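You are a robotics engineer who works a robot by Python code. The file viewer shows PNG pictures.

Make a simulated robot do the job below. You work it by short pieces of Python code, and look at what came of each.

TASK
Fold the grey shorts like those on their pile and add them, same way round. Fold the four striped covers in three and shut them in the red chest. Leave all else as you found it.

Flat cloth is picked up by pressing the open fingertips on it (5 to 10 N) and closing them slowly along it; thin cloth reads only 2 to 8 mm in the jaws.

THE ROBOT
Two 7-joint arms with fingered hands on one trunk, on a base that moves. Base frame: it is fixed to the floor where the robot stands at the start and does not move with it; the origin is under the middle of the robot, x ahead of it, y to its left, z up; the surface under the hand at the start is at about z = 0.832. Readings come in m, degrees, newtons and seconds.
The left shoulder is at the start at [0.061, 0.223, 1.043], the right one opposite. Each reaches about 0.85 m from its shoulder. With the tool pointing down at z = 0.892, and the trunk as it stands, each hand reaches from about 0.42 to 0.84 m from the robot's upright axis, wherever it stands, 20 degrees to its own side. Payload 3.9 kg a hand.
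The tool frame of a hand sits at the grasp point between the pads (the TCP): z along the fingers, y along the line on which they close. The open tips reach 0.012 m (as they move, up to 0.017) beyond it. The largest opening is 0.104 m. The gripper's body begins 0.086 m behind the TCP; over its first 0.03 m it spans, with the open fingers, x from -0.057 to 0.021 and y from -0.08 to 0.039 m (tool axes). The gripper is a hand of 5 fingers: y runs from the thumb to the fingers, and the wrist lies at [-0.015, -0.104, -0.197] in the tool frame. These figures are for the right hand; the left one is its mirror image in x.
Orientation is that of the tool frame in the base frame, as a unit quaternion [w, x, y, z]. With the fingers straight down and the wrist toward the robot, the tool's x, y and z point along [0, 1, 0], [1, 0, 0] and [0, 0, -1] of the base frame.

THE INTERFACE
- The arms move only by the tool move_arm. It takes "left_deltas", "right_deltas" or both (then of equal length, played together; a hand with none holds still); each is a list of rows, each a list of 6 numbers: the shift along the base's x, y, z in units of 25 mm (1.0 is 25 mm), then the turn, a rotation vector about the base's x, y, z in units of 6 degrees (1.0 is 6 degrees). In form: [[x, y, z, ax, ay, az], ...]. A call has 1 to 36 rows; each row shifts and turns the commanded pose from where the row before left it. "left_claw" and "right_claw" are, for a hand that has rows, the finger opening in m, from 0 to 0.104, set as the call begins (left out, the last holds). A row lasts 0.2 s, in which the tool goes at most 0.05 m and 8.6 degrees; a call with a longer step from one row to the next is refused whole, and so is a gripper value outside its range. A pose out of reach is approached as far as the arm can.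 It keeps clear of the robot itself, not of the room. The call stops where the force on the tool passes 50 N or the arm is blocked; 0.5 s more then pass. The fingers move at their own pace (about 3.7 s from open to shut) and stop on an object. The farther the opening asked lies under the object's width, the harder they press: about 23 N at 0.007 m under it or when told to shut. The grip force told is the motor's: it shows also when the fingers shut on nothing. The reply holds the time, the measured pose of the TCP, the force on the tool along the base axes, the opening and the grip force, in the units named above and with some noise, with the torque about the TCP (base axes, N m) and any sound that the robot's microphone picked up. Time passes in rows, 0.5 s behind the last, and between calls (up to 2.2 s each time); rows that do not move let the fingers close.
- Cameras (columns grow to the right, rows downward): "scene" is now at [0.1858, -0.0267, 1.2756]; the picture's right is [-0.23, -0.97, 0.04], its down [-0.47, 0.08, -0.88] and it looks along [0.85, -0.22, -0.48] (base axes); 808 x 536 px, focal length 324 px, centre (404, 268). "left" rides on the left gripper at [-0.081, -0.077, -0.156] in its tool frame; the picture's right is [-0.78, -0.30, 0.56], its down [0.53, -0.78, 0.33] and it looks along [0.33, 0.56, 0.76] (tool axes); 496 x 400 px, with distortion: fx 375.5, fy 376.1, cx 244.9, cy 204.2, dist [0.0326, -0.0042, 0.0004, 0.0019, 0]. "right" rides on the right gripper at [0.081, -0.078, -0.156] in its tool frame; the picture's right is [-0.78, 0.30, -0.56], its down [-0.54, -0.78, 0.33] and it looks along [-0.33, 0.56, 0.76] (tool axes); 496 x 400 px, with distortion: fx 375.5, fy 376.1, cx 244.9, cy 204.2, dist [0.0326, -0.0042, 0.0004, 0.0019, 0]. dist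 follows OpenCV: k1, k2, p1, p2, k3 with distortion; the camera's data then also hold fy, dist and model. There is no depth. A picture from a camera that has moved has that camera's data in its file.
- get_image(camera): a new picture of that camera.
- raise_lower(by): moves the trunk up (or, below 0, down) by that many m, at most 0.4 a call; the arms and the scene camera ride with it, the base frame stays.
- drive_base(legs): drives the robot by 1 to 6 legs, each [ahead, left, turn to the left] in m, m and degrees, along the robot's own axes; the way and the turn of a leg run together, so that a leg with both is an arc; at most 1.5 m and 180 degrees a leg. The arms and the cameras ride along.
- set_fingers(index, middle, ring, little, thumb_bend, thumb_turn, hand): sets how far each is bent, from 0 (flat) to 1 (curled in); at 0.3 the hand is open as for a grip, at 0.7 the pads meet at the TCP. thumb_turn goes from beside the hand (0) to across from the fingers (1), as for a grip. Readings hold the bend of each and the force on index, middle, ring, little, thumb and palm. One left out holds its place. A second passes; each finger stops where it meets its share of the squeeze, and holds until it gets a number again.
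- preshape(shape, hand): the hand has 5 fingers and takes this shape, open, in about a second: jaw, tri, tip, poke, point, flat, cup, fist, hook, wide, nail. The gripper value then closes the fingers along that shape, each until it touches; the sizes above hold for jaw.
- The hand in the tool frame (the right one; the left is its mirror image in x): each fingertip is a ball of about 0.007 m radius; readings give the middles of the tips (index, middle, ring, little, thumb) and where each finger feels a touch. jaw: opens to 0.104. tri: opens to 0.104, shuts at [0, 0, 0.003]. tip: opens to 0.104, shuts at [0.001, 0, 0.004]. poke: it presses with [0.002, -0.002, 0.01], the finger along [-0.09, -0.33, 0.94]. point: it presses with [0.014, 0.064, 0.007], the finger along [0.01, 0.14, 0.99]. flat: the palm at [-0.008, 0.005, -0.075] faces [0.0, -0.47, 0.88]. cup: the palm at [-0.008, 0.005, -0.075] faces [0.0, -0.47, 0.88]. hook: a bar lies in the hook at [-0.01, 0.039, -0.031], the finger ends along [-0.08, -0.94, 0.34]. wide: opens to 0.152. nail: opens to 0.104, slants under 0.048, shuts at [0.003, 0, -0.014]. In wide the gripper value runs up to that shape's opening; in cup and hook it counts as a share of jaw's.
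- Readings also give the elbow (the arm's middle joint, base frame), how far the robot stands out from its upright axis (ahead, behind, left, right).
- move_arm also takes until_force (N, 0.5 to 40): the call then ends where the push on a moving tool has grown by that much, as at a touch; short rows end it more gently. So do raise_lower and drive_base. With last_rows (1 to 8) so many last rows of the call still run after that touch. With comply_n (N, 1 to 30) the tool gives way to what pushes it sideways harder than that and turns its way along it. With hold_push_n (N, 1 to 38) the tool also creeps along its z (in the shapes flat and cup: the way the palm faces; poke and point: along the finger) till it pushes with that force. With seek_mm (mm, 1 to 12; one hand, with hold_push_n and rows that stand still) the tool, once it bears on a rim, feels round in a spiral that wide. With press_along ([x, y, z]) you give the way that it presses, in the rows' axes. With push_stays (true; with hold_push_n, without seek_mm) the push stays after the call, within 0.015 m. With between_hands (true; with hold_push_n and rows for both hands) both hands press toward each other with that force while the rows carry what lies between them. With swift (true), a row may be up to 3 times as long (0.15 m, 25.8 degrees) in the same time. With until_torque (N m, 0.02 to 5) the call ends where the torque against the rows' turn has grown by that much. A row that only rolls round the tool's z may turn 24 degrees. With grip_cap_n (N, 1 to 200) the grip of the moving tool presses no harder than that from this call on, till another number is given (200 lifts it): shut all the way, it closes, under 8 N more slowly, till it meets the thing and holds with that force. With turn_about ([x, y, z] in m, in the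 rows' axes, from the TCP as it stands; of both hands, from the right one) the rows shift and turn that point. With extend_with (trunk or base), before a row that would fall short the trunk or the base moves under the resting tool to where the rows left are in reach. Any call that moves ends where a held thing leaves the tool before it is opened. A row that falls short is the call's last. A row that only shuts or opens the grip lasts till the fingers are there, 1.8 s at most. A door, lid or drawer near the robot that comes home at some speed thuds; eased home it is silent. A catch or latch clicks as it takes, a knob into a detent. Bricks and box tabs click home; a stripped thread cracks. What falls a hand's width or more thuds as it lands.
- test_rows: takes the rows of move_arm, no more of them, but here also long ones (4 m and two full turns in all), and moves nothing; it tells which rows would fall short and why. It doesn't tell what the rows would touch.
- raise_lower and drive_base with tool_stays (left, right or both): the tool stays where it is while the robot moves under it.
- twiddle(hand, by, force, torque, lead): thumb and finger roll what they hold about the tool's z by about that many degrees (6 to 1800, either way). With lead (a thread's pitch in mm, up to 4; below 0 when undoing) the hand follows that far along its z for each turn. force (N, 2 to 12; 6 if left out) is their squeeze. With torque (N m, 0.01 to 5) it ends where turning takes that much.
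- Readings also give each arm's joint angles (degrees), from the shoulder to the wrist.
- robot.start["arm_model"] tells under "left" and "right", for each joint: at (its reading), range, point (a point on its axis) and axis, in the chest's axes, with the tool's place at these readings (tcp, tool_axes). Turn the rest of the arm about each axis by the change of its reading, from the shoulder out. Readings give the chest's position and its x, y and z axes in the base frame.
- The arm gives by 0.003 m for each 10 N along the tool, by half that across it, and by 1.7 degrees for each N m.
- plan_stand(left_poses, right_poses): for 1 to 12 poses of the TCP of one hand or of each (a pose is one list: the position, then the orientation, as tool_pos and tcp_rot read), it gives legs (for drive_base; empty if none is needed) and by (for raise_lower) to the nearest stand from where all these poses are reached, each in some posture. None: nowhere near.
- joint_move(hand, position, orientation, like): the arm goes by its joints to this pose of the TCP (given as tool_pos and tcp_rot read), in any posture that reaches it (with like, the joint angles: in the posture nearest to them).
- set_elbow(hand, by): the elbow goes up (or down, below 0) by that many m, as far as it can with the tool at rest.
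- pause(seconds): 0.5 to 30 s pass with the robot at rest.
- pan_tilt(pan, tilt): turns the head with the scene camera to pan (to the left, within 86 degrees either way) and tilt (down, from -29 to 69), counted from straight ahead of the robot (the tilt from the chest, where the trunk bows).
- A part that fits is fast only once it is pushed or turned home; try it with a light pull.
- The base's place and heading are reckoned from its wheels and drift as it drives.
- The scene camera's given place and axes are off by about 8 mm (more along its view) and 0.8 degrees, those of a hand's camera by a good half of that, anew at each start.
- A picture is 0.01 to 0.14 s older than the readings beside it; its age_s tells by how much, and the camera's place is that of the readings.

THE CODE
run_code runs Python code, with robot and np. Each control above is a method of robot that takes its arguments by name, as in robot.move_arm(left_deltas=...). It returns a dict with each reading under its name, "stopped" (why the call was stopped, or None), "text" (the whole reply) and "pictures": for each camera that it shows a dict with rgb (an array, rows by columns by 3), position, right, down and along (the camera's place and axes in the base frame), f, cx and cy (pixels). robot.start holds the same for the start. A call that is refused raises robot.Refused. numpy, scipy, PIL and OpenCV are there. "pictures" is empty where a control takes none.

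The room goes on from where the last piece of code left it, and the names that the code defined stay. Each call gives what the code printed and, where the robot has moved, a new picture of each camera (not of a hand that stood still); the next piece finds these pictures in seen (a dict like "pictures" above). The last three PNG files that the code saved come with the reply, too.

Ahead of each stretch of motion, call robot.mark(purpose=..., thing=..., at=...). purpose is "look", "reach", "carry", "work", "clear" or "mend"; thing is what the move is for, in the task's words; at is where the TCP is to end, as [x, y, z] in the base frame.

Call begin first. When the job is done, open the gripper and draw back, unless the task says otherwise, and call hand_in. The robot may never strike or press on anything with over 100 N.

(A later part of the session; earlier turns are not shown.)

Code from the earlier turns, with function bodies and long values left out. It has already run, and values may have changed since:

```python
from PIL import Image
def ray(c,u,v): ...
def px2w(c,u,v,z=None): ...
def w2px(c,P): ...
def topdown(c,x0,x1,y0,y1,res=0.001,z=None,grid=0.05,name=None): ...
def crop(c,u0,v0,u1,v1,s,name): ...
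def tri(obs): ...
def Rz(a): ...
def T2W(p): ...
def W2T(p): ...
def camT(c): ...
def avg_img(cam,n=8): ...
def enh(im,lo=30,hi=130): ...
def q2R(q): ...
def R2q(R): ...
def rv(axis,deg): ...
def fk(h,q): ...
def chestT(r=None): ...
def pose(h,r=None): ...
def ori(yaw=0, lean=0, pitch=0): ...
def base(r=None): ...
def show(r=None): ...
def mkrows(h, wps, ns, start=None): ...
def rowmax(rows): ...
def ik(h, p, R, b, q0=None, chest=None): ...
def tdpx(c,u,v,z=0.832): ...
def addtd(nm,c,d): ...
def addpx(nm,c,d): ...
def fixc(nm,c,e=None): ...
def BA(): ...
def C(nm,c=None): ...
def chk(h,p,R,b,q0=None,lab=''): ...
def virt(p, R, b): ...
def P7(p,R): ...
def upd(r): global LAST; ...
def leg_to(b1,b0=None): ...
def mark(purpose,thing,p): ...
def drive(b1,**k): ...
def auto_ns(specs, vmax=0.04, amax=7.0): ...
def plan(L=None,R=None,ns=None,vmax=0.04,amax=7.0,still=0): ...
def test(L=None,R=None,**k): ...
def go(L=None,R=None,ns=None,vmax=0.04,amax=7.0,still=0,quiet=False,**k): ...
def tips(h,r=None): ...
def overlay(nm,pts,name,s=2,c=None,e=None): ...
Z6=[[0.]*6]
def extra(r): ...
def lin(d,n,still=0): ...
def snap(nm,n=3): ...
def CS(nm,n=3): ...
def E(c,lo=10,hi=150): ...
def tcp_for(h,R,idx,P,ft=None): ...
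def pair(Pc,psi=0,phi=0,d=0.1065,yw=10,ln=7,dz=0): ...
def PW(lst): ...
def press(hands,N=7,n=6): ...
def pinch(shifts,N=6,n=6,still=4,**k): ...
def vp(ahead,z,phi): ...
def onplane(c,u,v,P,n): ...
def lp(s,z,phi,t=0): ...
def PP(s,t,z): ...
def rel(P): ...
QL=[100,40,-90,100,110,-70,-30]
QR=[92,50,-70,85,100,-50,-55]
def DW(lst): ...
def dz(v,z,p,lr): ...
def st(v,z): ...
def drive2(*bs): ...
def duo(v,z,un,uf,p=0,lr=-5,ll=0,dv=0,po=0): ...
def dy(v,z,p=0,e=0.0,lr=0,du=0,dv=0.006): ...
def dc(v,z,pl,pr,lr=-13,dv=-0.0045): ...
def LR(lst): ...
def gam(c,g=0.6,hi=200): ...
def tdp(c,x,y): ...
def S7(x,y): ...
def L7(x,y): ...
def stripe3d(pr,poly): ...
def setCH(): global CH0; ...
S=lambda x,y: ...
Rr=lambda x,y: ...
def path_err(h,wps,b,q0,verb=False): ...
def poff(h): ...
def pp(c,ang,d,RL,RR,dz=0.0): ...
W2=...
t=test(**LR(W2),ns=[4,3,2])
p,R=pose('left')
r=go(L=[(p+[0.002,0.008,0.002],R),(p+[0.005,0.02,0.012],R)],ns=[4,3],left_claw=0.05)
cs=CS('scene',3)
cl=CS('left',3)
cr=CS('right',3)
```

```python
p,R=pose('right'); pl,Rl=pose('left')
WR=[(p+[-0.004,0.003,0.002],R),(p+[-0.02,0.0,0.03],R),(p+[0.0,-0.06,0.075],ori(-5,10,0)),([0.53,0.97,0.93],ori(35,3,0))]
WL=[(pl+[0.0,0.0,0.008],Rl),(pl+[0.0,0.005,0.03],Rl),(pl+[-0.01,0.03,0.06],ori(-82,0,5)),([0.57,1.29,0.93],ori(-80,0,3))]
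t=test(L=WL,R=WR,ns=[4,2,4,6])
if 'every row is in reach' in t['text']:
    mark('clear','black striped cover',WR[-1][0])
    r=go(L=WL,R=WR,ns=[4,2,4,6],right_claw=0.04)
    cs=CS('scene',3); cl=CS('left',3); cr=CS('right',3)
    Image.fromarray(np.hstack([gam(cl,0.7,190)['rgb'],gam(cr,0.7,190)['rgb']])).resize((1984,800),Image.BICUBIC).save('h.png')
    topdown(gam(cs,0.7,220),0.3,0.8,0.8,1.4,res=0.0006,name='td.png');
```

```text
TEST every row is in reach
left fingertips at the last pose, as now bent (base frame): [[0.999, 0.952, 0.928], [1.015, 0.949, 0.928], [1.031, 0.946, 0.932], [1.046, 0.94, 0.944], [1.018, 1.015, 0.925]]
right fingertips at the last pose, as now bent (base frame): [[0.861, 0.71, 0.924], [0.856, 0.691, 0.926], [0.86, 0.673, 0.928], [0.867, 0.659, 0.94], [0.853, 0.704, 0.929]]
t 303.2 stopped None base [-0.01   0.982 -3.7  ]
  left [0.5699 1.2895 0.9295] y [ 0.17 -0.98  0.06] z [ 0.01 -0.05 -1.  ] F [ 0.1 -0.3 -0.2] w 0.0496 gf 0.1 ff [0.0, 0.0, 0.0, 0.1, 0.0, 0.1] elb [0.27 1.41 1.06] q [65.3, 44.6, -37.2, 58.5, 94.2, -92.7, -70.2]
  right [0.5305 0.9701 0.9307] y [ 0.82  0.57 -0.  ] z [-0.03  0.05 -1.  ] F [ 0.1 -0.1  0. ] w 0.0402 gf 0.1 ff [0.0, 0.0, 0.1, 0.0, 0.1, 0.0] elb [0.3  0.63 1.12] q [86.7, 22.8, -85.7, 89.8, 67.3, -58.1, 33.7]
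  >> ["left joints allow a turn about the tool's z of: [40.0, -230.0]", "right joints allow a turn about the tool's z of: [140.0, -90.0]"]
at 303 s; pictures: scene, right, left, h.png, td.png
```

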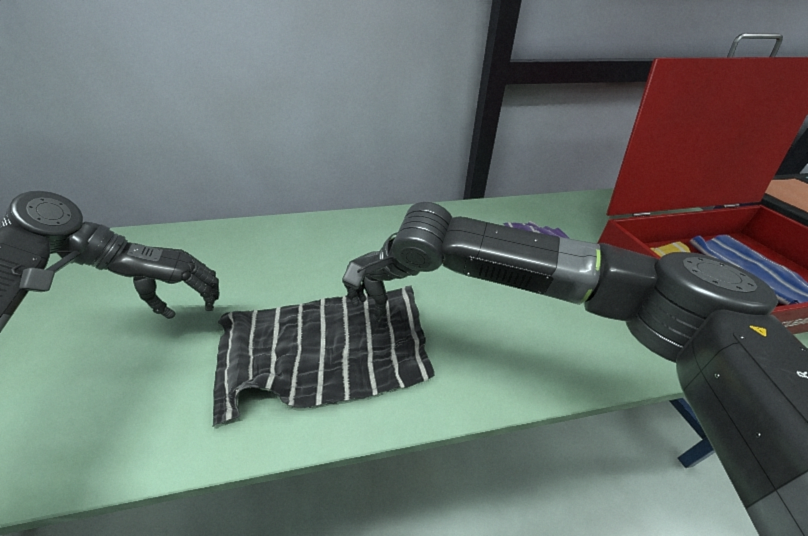

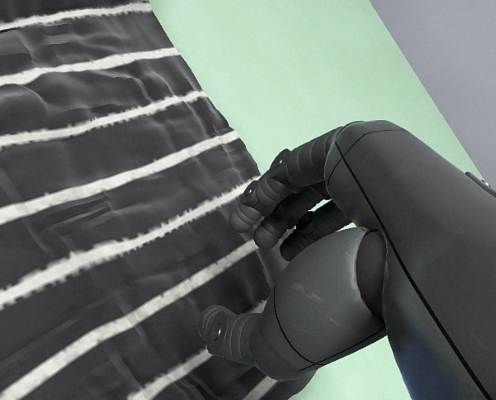

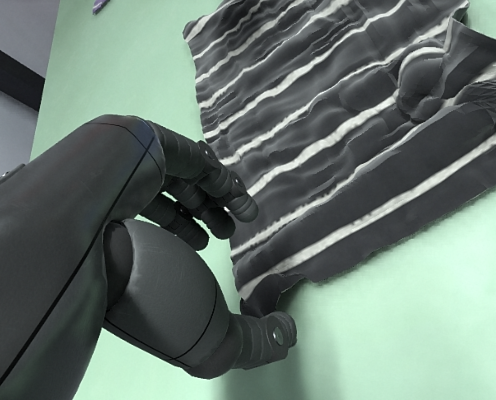

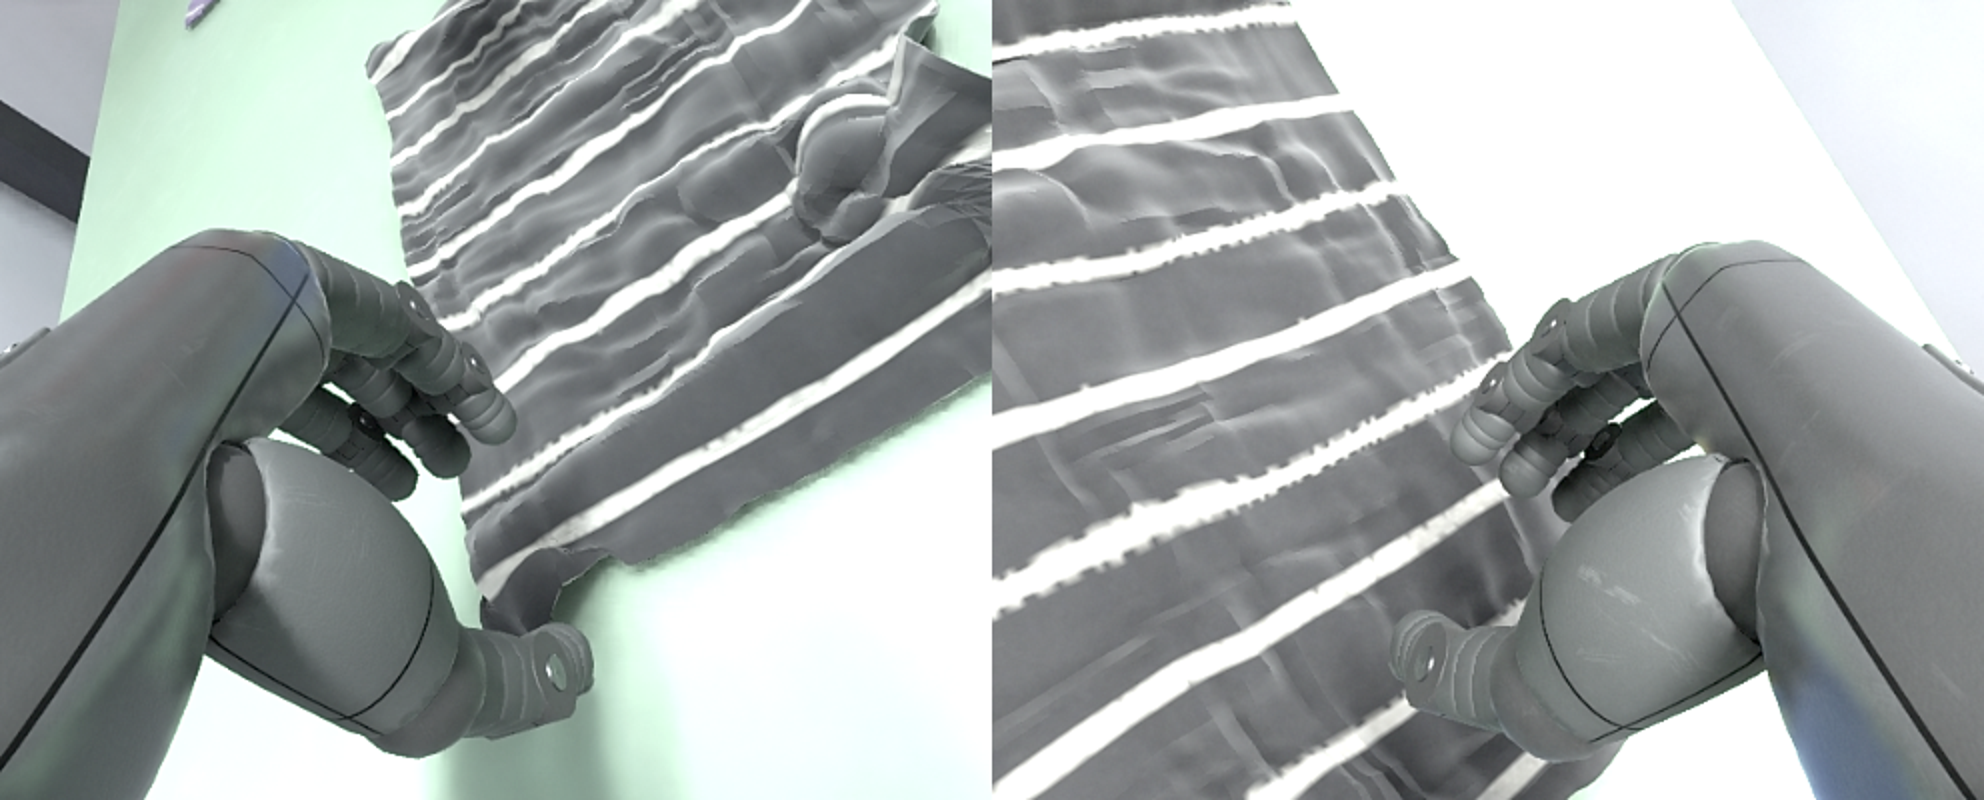

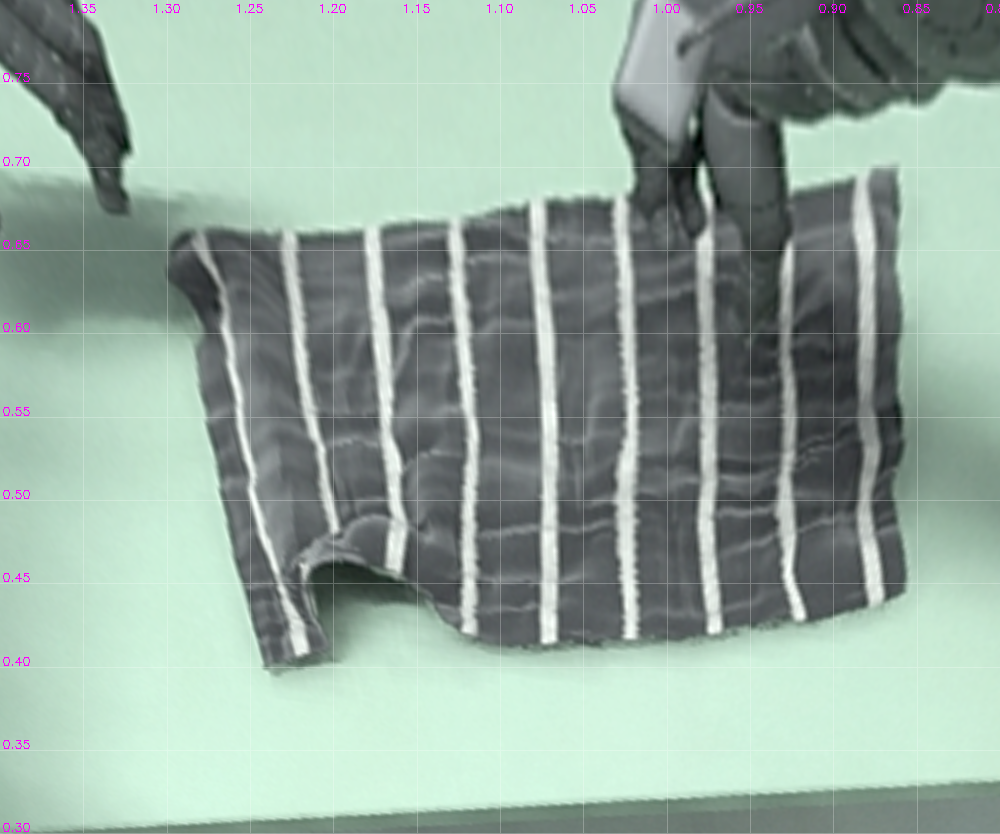

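```python
def f1(v1,un,uf):
    return [(v1,0.838,un,uf,0,0),(v1-0.015,0.872,un,uf,0,0),(v1-0.10,1.0,un,uf,0,-3),(v1-0.106,0.978,un,uf,2,-3),(v1-0.073,0.94,un,uf,5,-5),(v1+0.007,0.873,un,uf,12,-8),(v1+0.077,0.843,un,uf,18,-12)]
w=DW(f1(1.125,0.445,0.638))
for b in [(0.0,1.05,12),(0.02,1.08,10),(0.02,1.10,6),(0.04,1.12,0),(0.04,1.08,4)]:
    el,ol=path_err('left',w['L'],b,QL); er,orr=path_err('right',w['R'],b,QR)
    print(b,'L',np.round([o[1]+o[2]*0.002 for o in ol],3),'R',np.round([o[1]+o[2]*0.002 for o in orr],3),'elbowR',np.round([o[0][3] for o in orr]),'q6L',np.round([o[0][5] for o in ol]))
```

```text
(0.0, 1.05, 12) L [0. 0. 0. 0. 0. 0. 0.] R [0. 0. 0. 0. 0. 0. 0.] elbowR [32. 40. 56. 57. 57. 45. 19.] q6L [-59. -64. -70. -68. -66. -65. -70.]
(0.02, 1.08, 10) L [0. 0. 0. 0. 0. 0. 0.] R [0. 0. 0. 0. 0. 0. 0.] elbowR [45. 50. 63. 63. 64. 56. 41.] q6L [-56. -61. -68. -65. -63. -61. -65.]
(0.02, 1.1, 6) L [0. 0. 0. 0. 0. 0. 0.] R [0. 0. 0. 0. 0. 0. 0.] elbowR [39. 45. 57. 58. 59. 52. 38.] q6L [-54. -59. -67. -64. -62. -58. -61.]
(0.04, 1.12, 0) L [0. 0. 0. 0. 0. 0. 0.] R [0. 0. 0. 0. 0. 0. 0.] elbowR [40. 45. 56. 57. 59. 53. 41.] q6L [-51. -57. -66. -63. -59. -53. -53.]
(0.04, 1.08, 4) L [0. 0. 0. 0. 0. 0. 0.] R [0. 0. 0. 0. 0. 0. 0.] elbowR [43. 49. 62. 62. 63. 54. 38.] q6L [-53. -58. -66. -64. -61. -56. -59.]
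at 303 s; pictures: none, as the robot has not moved
```

```python
Rs=ori(-75,0,-8); p1=tcp_for('left',Rs,1,[0.432,1.233,0.834]); print(p1)
W=[(p1+[0.03,0.02,0.05],ori(-76,0,-5)),(p1+[0.002,0.004,0.015],Rs),(p1,Rs)]
t=test(L=W,ns=[4,2,2])
mark('reach','black striped cover',p1)
r=go(L=W,ns=[4,2,2],quiet=True)
mark('work','black striped cover',p1+[-0.004,0.05,-0.004])
rows=Z6*3+[[*(T2W(np.array([-0.004,0.05,0]))/0.025/5),0,0,-8/6/5]]*5
r=upd(robot.move_arm(left_deltas=[[float(x) for x in q] for q in rows],hold_push_n=4,press_along=[0,0,-1])); show(); extra(r)
cs=CS('scene',3); cl=CS('left',3)
Image.fromarray(gam(cl,0.7,190)['rgb']).resize((992,800),Image.BICUBIC).save('h.png')
topdown(gam(cs,0.7,220),0.3,0.8,0.8,1.4,res=0.0006,name='td.png');
```

```text
[0.41325418 1.26123237 0.84255378]
TEST every row is in reach
left fingertips at the last pose, as now bent (base frame): [[0.846, 0.985, 0.835], [0.863, 0.983, 0.835], [0.878, 0.98, 0.838], [0.894, 0.974, 0.85], [0.859, 1.048, 0.845]]
  >> ["left joints allow a turn about the tool's z of: [150.0, -120.0]"]
t 307.5 stopped None base [-0.01   0.982 -3.7  ]
  left [0.4091 1.3117 0.8374] y [ 0.13 -0.98 -0.13] z [-0.02  0.13 -0.99] F [ 0.4 -1.2  4. ] w 0.0494 gf 0.1 ff [0.1, 0.1, 0.1, 0.1, 0.0, 0.1] elb [0.13 1.5  1.05] q [34.5, 69.2, -35.8, 99.2, 97.8, -75.3, -61.7]
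  right [0.5299 0.97   0.9303] y [0.82 0.57 0.  ] z [-0.03  0.04 -1.  ] F [-0.   0.3  0. ] w 0.0402 gf 0.1 ff [0.0, 0.0, 0.0, 0.0, 0.0, 0.0] elb [0.3  0.63 1.12] q [86.7, 22.7, -85.7, 89.8, 67.2, -58.2, 33.9]
at 307 s; pictures: scene, left, h.png, td.png
```

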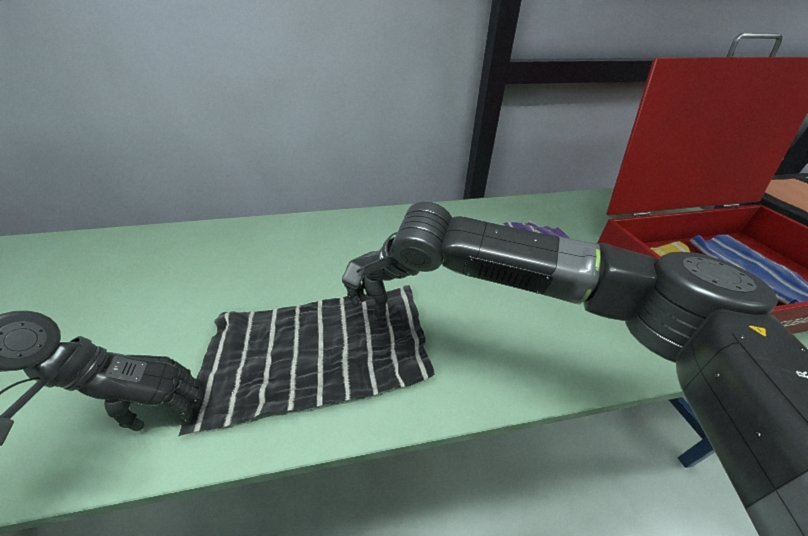

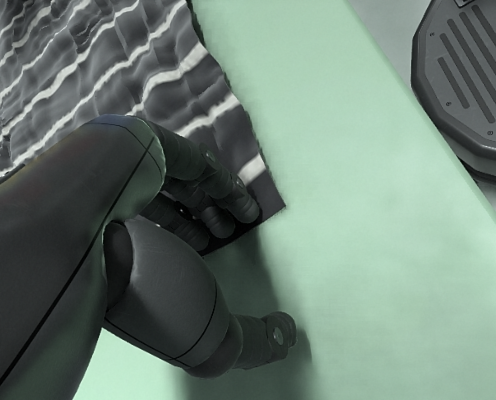

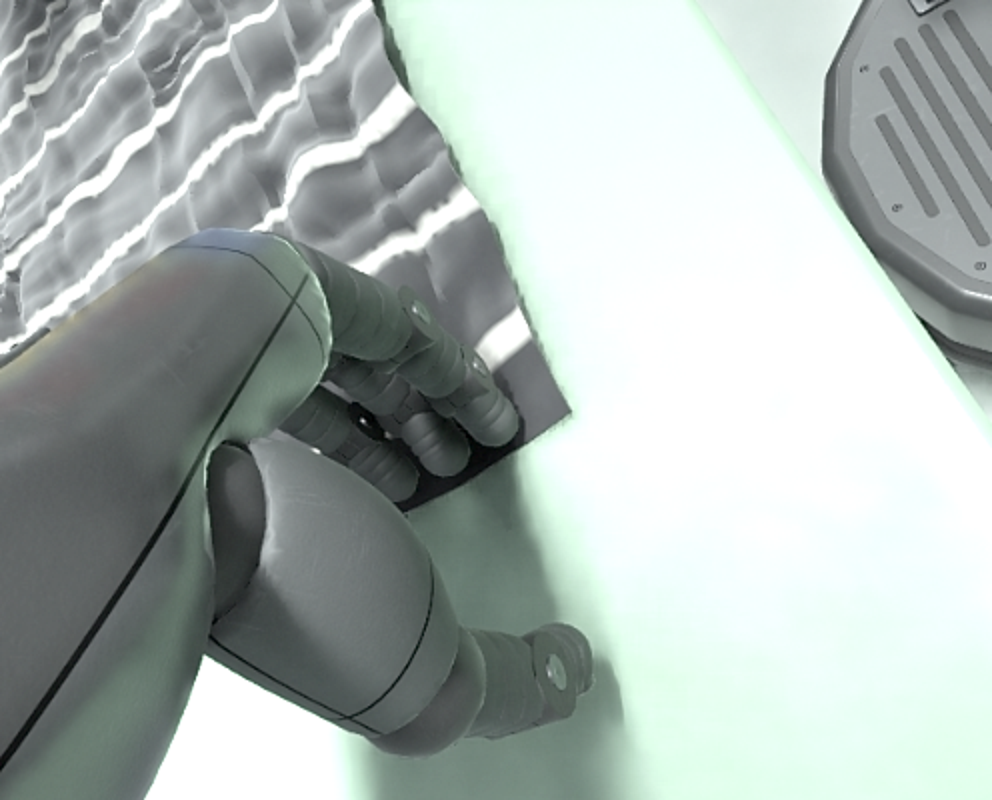

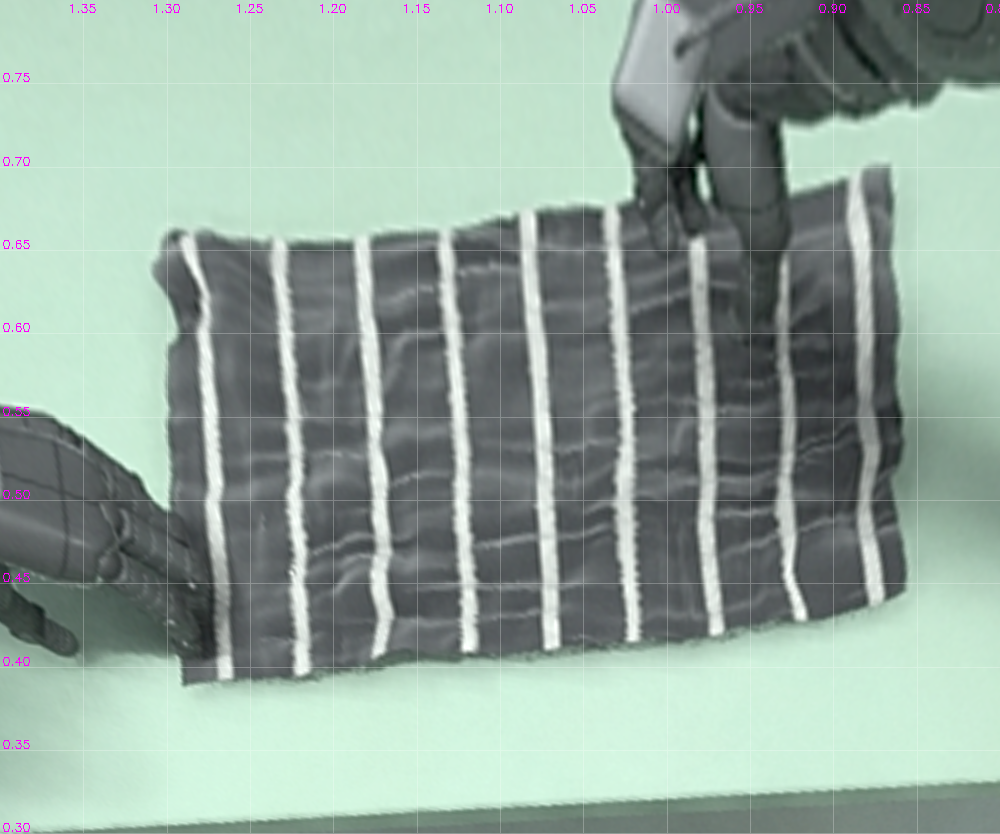

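```python
def duoA(c,ang,s,z,p=0,lr=0,ll=0,d=0.196,du=0.0):
    Q=Rz(np.radians(ang)); c=np.array([c[0],c[1],0.0])
    return (c+Q@np.array([-d/2+du,s,z]),Q@ori(-90,ll,p)),(c+Q@np.array([d/2+du,s,z]),Q@ori(90,lr,-p))
pl,Rl=pose('left')
WL=[(pl+[0,-0.003,0.025],Rl),([0.395,1.22,0.895],ori(-87,0,-3)),([0.39,1.12,0.90],ori(-90,0,0))]
WR=[([0.535,0.972,0.928],ori(42,2,0)),([0.555,0.98,0.92],ori(65,1,0)),([0.572,0.985,0.905],ori(88,0,0))]
t=test(L=WL,R=WR,ns=[2,3,3])
if 'every row is in reach' in t['text']:
    mark('reach','black striped cover',[0.44,1.122,0.838])
    r=go(L=WL,R=WR,ns=[2,3,3],left_claw=0.06,right_claw=0.06,quiet=True)
    r=drive((0.05,1.08,1.5)); show(); extra(r)
    cs=CS('scene',3)
    topdown(gam(cs,0.7,220),0.3,0.8,0.8,1.4,res=0.0006,name='td.png');
```

```text
TEST every row is in reach
left fingertips at the last pose, as now bent (base frame): [[0.763, 0.865, 0.893], [0.779, 0.858, 0.894], [0.794, 0.853, 0.898], [0.807, 0.844, 0.91], [0.793, 0.923, 0.895]]
right fingertips at the last pose, as now bent (base frame): [[0.905, 0.726, 0.901], [0.921, 0.719, 0.901], [0.936, 0.713, 0.905], [0.951, 0.709, 0.917], [0.888, 0.673, 0.902]]
  >> ["left joints allow a turn about the tool's z of: [160.0, -100.0]", "right joints allow a turn about the tool's z of: [160.0, -20.0]"]
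t 311.7 stopped None base [0.052 1.079 1.8  ]
  left [0.4349 1.2548 0.8984] y [ 0.09 -1.   -0.01] z [ 0.    0.01 -1.  ] F [ 0.  -0.3 -0.1] w 0.0604 gf 0.1 ff [0.0, 0.0, 0.0, 0.1, 0.1, 0.0] elb [0.23 1.55 1.  ] q [46.6, 50.5, -40.8, 114.4, 89.7, -80.2, -36.9]
  right [0.6292 1.137  0.9052] y [-0.06  1.    0.  ] z [-0.  0. -1.] F [-0.   0.3  0.1] w 0.0588 gf 0.0 ff [0.1, 0.1, 0.1, 0.0, 0.0, 0.1] elb [0.41 0.85 1.1 ] q [82.2, 6.0, -74.8, 46.7, 103.3, -70.7, -57.8]
at 312 s; pictures: scene, right, left, td.png
```

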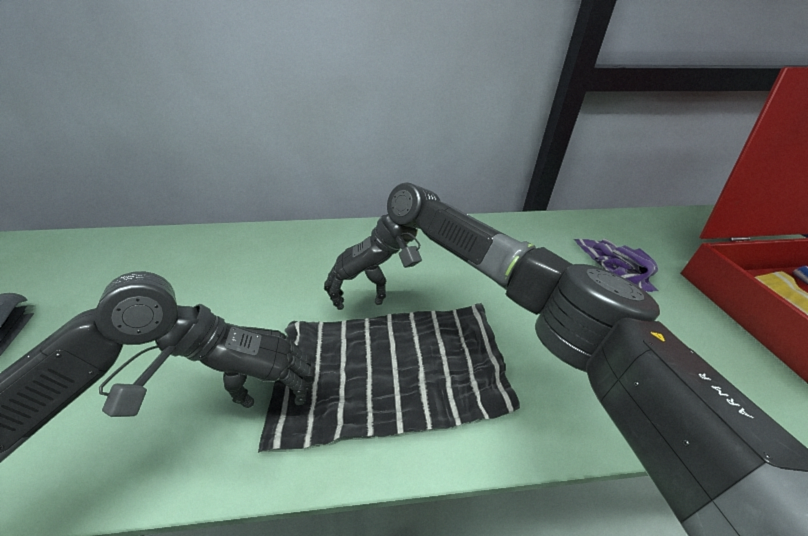

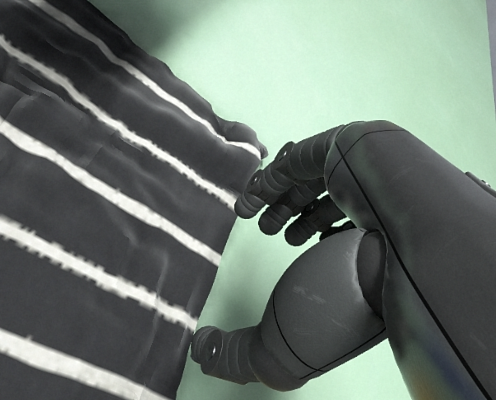

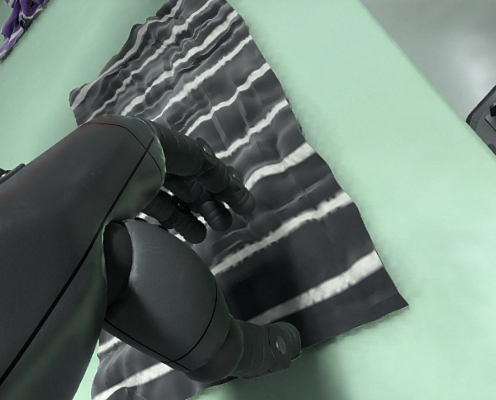

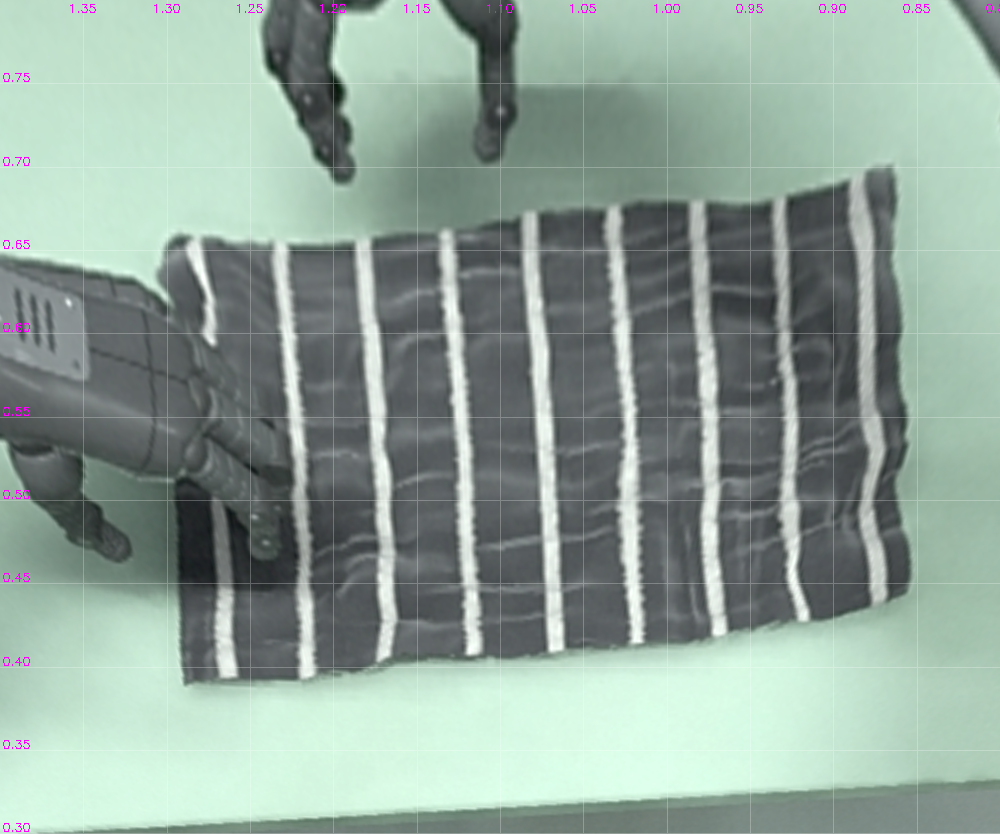

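```python
cB=(0.531,1.134); aB=4.0; dB=0.192
D=lambda s,z,p=0,lr=0,ll=0,dd=0:duoA(cB,aB,s,z,p,lr,ll,dB+dd)
w=LR([D(0,0.838)]); 
WL=[(w['L'][0][0]+[0,0.03,0.04],w['L'][0][1]),(w['L'][0][0]+[0,0.002,0.012],w['L'][0][1]),w['L'][0]]
WR=[(w['R'][0][0]+[0,0.0,0.04],w['R'][0][1]),(w['R'][0][0]+[0,0.0,0.012],w['R'][0][1]),w['R'][0]]
mark('reach','black striped cover',w['L'][0][0])
go(L=WL,R=WR,ns=[3,2,2],quiet=True)
press(['left','right'],9,5)
r=pinch({'left':[0,0,0],'right':[0,0,0]},N=9,n=6,still=3)
cl=CS('left',3); cr=CS('right',3)
Image.fromarray(np.hstack([gam(cl,0.7,190)['rgb'],gam(cr,0.7,190)['rgb']])).resize((1984,800),Image.BICUBIC).save('h.png')
```

```text
>> ["left joints allow a turn about the tool's z of: [170.0, -100.0]", "right joints allow a turn about the tool's z of: [160.0, -10.0]"]
t 315.2 stopped None base [0.052 1.079 1.8  ]
  left [0.4353 1.1265 0.8322] y [ 0.07 -1.    0.  ] z [ 0. -0. -1.] F [-0.1  0.7 10.1] w 0.0602 gf 0.0 ff [0.0, 0.1, 0.0, 0.0, 0.0, 0.0] elb [0.27 1.47 0.95] q [45.9, 32.1, -53.2, 109.4, 71.8, -74.3, -28.7]
  right [0.6273 1.1417 0.8319] y [-0.07  1.    0.  ] z [ 0.    0.01 -1.  ] F [ 0.7 -1.2  9.5] w 0.0596 gf 0.2 ff [0.0, 0.1, 0.1, 0.0, 0.1, 0.0] elb [0.4  0.87 1.06] q [75.6, 2.5, -74.2, 39.6, 100.8, -66.9, -65.2]
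  >> ['left_mean force: [0.35, 0.19, 6.72]', 'right_mean force: [0.25, -0.48, 6.24]']
t 319.9 stopped None base [0.052 1.079 1.8  ]
  left [0.435  1.1268 0.8326] y [ 0.07 -1.    0.  ] z [ 0. -0. -1.] F [-0.1  0.3  9.7] w 0.0 gf 23.0 ff [0.0, 0.0, 0.1, 0.0, 0.1, 0.1] elb [0.27 1.47 0.95] q [46.0, 32.1, -53.2, 109.4, 71.9, -74.4, -28.6]
  right [0.6269 1.1418 0.8328] y [-0.07  1.    0.  ] z [ 0.  0. -1.] F [0.4 0.5 8.8] w 0.0 gf 23.0 ff [0.0, 0.1, 0.1, 0.1, 0.1, 0.1] elb [0.4  0.87 1.06] q [75.6, 2.5, -74.0, 39.6, 100.8, -67.1, -65.2]
  >> ['left_mean force: [-0.14, 0.41, 8.74]', 'right_mean force: [0.31, -0.14, 8.66]']
at 320 s; pictures: scene, right, left, h.png
```

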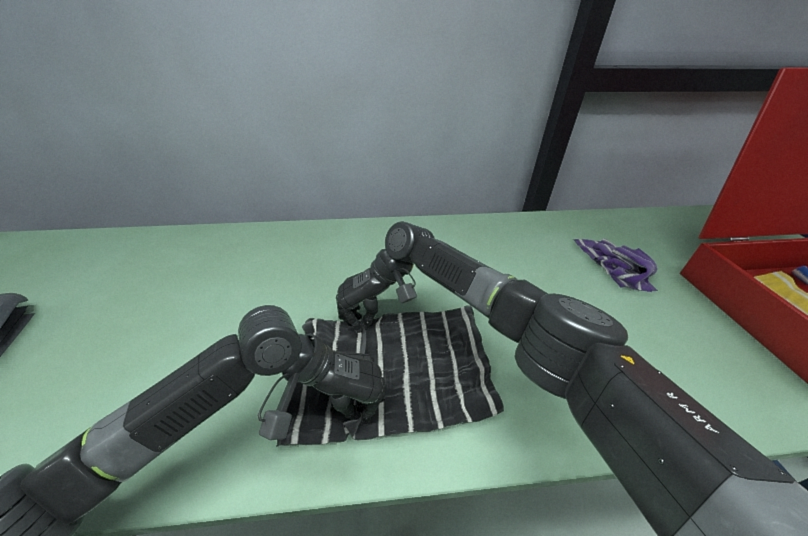

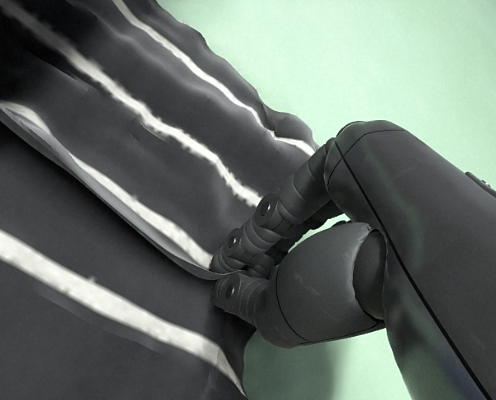

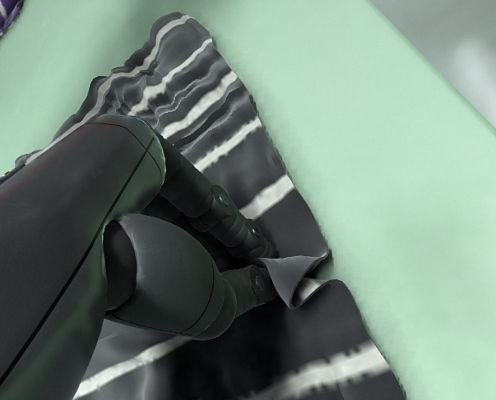

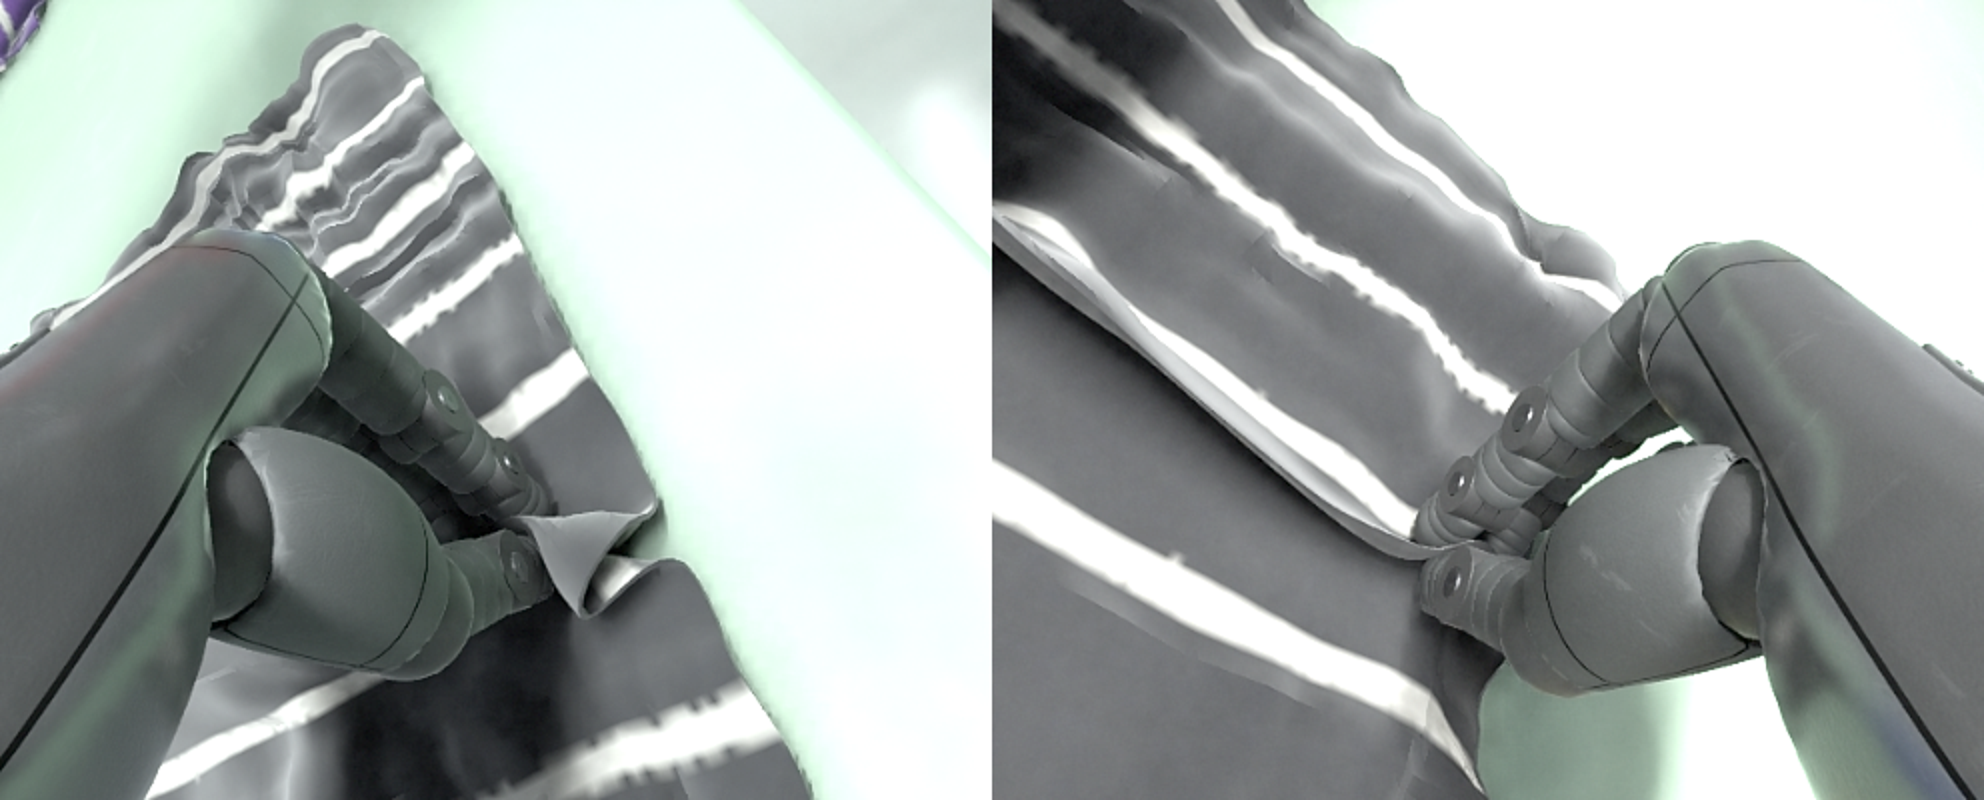

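```python
w=LR([D(-0.015,0.872),D(-0.10,1.0,0,-3)])
mark('work','black striped cover',w['L'][-1][0])
r=go(**w,ns=[3,6],still=2)
cs=CS('scene',3); crop(gam(cs,0.6,200),280,200,560,470,4,'s.png')
cl=CS('left',3); cr=CS('right',3)
Image.fromarray(np.hstack([gam(cl,0.7,190)['rgb'],gam(cr,0.7,190)['rgb']])).resize((1984,800),Image.BICUBIC).save('h.png')
```

```text
t 323.2 stopped None base [0.052 1.079 1.8  ]
  left [0.4427 1.0279 0.9953] y [ 0.07 -1.   -0.  ] z [-0.01  0.   -1.  ] F [ 0.2 -0.1 -0.2] w 0.0 gf 22.6 ff [0.1, 0.1, 0.1, 0.1, 0.0, 0.0] elb [0.37 1.37 1.03] q [67.9, 13.4, -51.6, 104.9, 77.0, -88.6, -8.8]
  right [0.6347 1.0403 0.9945] y [-0.07  1.   -0.  ] z [ 0.05 -0.   -1.  ] F [0.2 0.4 0. ] w 0.0 gf 22.7 ff [0.1, 0.1, 0.1, 0.0, 0.0, 0.1] elb [0.4  0.77 1.13] q [87.4, 19.8, -68.6, 59.0, 103.7, -80.1, -56.1]
  >> ['left_mean force: [0.09, -0.3, -0.21]', 'right_mean force: [-0.13, 0.05, 0.01]', "left joints allow a turn about the tool's z of: [160.0, -180.0]", "right joints allow a turn about the tool's z of: [200.0, -30.0]"]
at 324 s; pictures: scene, right, left, s.png, h.png
```

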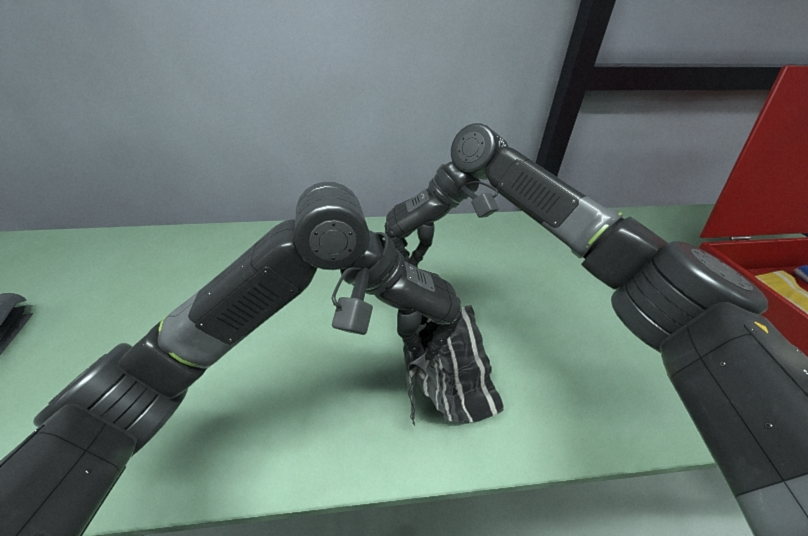

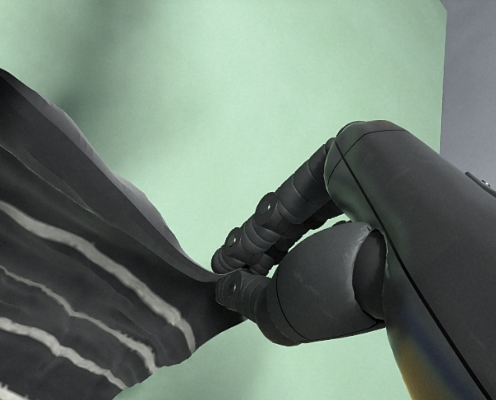

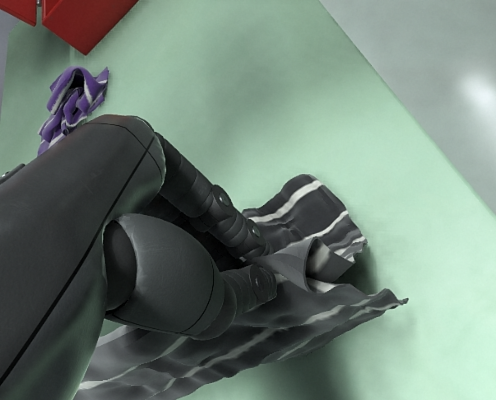

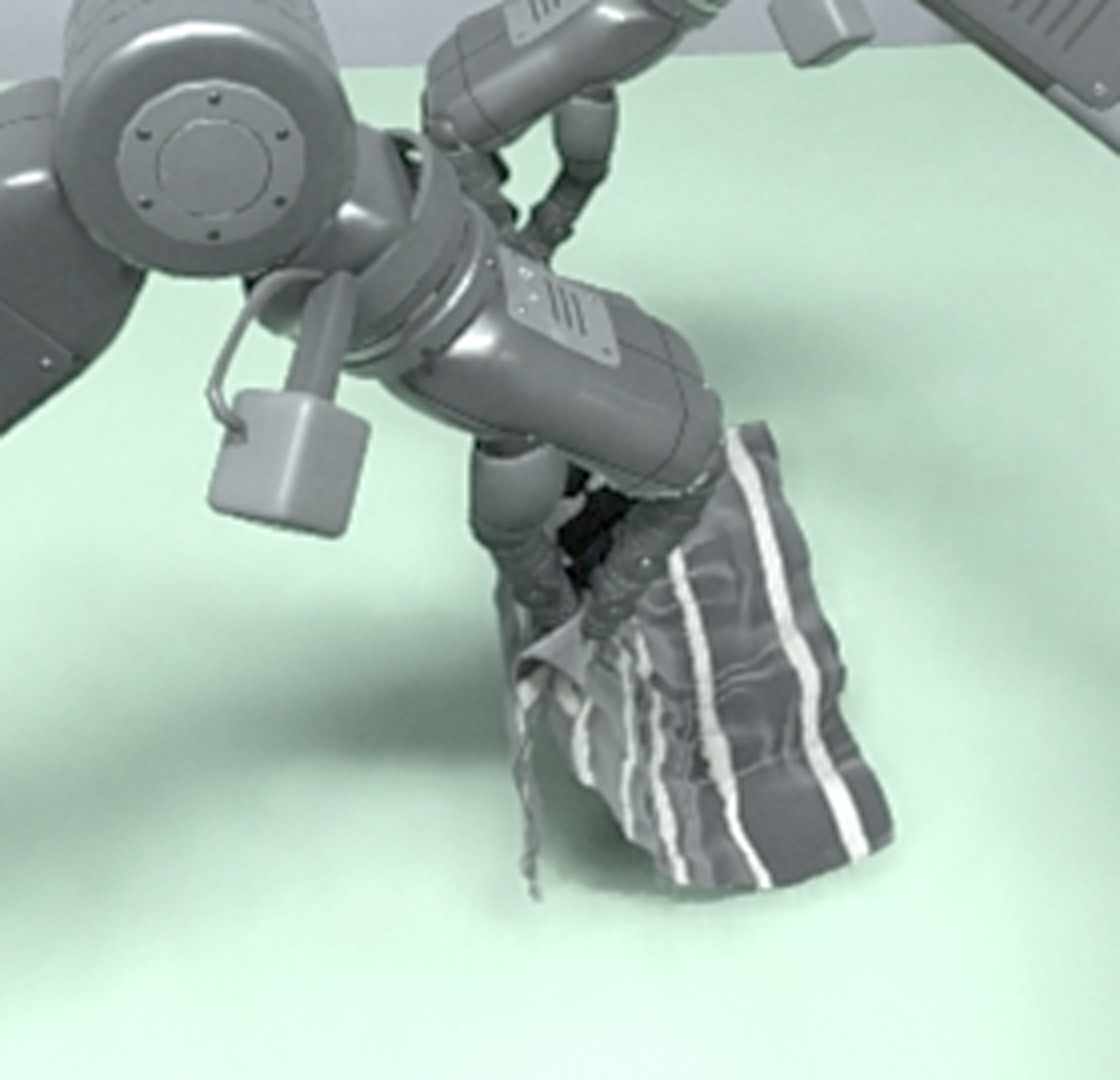

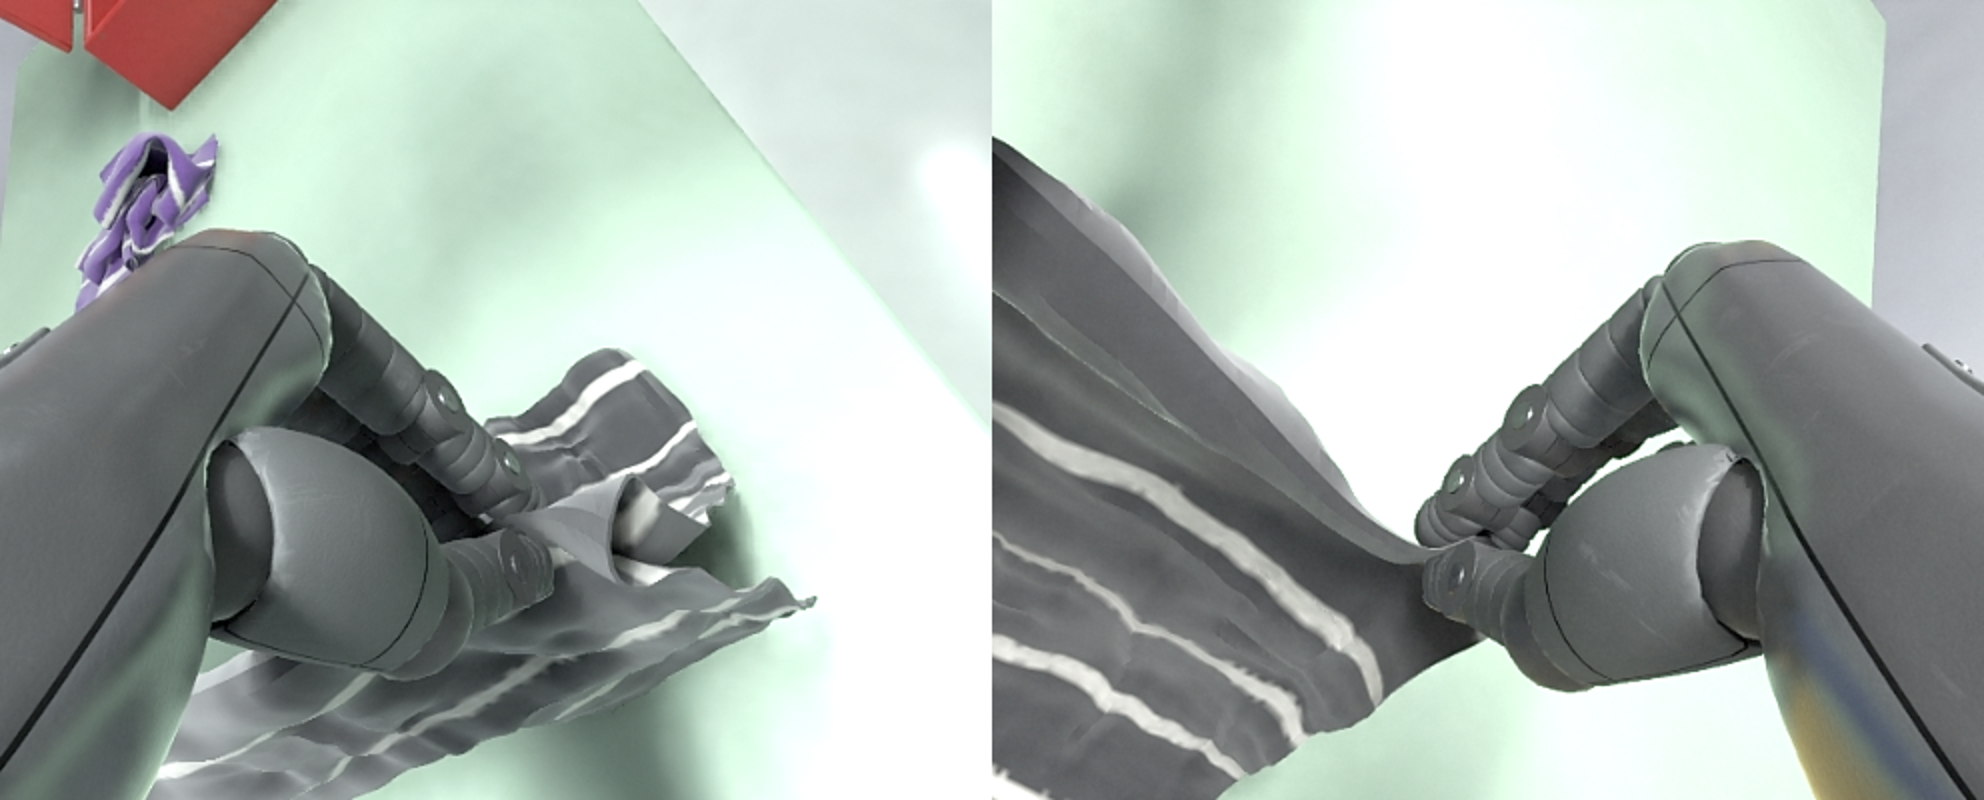

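```python
print(tri([(cs,414.2,423.2),(cl,407.5,300)]))
w=LR([D(-0.104,0.978,2,-3),D(-0.073,0.94,5,-5),D(0.007,0.873,12,-8),D(0.075,0.843,18,-12)])
t=test(**w,ns=[2,2,4,4])
if 'every row is in reach' in t['text']:
    mark('work','black striped cover',w['L'][-1][0])
    r=go(**w,ns=[2,2,4,4],quiet=True)
    w=LR([D(0.081,0.846,18,-12),D(0.087,0.86,16,-12),D(0.06,0.905,8,-6)])
    mark('clear','black striped cover',w['L'][-1][0])
    r=go(**w,ns=[3,2,3],left_claw=0.06,right_claw=0.06)
    cs=CS('scene',3); cl=CS('left',3); cr=CS('right',3)
    Image.fromarray(np.hstack([gam(cl,0.7,190)['rgb'],gam(cr,0.7,190)['rgb']])).resize((1984,800),Image.BICUBIC).save('h.png')
    topdown(gam(cs,0.7,220),0.3,0.8,0.8,1.4,res=0.0006,z=0.828,name='td.png');
```

```text
(array([0.40100923, 1.04399775, 0.87138446]), [array([ 0.3, -0.1]), array([0.6, 0.5])])
TEST every row is in reach
left fingertips at the last pose, as now bent (base frame): [[0.843, 0.95, 0.84], [0.86, 0.949, 0.839], [0.875, 0.945, 0.843], [0.889, 0.942, 0.855], [0.852, 0.961, 0.837]]
right fingertips at the last pose, as now bent (base frame): [[1.025, 0.895, 0.838], [1.042, 0.892, 0.84], [1.057, 0.884, 0.848], [1.07, 0.886, 0.862], [1.03, 0.884, 0.843]]
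  >> ["left joints allow a turn about the tool's z of: [160.0, -120.0]", "right joints allow a turn about the tool's z of: [90.0, -10.0]"]
t 330.6 stopped None base [0.052 1.079 1.8  ]
  left [0.4308 1.1865 0.9052] y [ 0.07 -0.99  0.14] z [ 0.01 -0.14 -0.99] F [ 0.  -0.1 -0.2] w 0.0596 gf 0.1 ff [0.0, 0.0, 0.1, 0.1, 0.1, 0.0] elb [0.24 1.52 0.98] q [44.7, 43.1, -40.7, 115.3, 88.3, -75.5, -33.9]
  right [0.623  1.2001 0.9041] y [-0.06  0.99 -0.14] z [ 0.11 -0.13 -0.99] F [-0.1  0.4  0.2] w 0.0596 gf 0.0 ff [0.1, 0.0, 0.0, 0.0, 0.0, 0.0] elb [0.4  0.91 1.12] q [85.6, -4.1, -81.1, 43.4, 96.0, -67.0, -50.7]
  >> ["left joints allow a turn about the tool's z of: [160.0, -100.0]", "right joints allow a turn about the tool's z of: [110.0, -10.0]"]
at 331 s; pictures: scene, right, left, h.png, td.png
```

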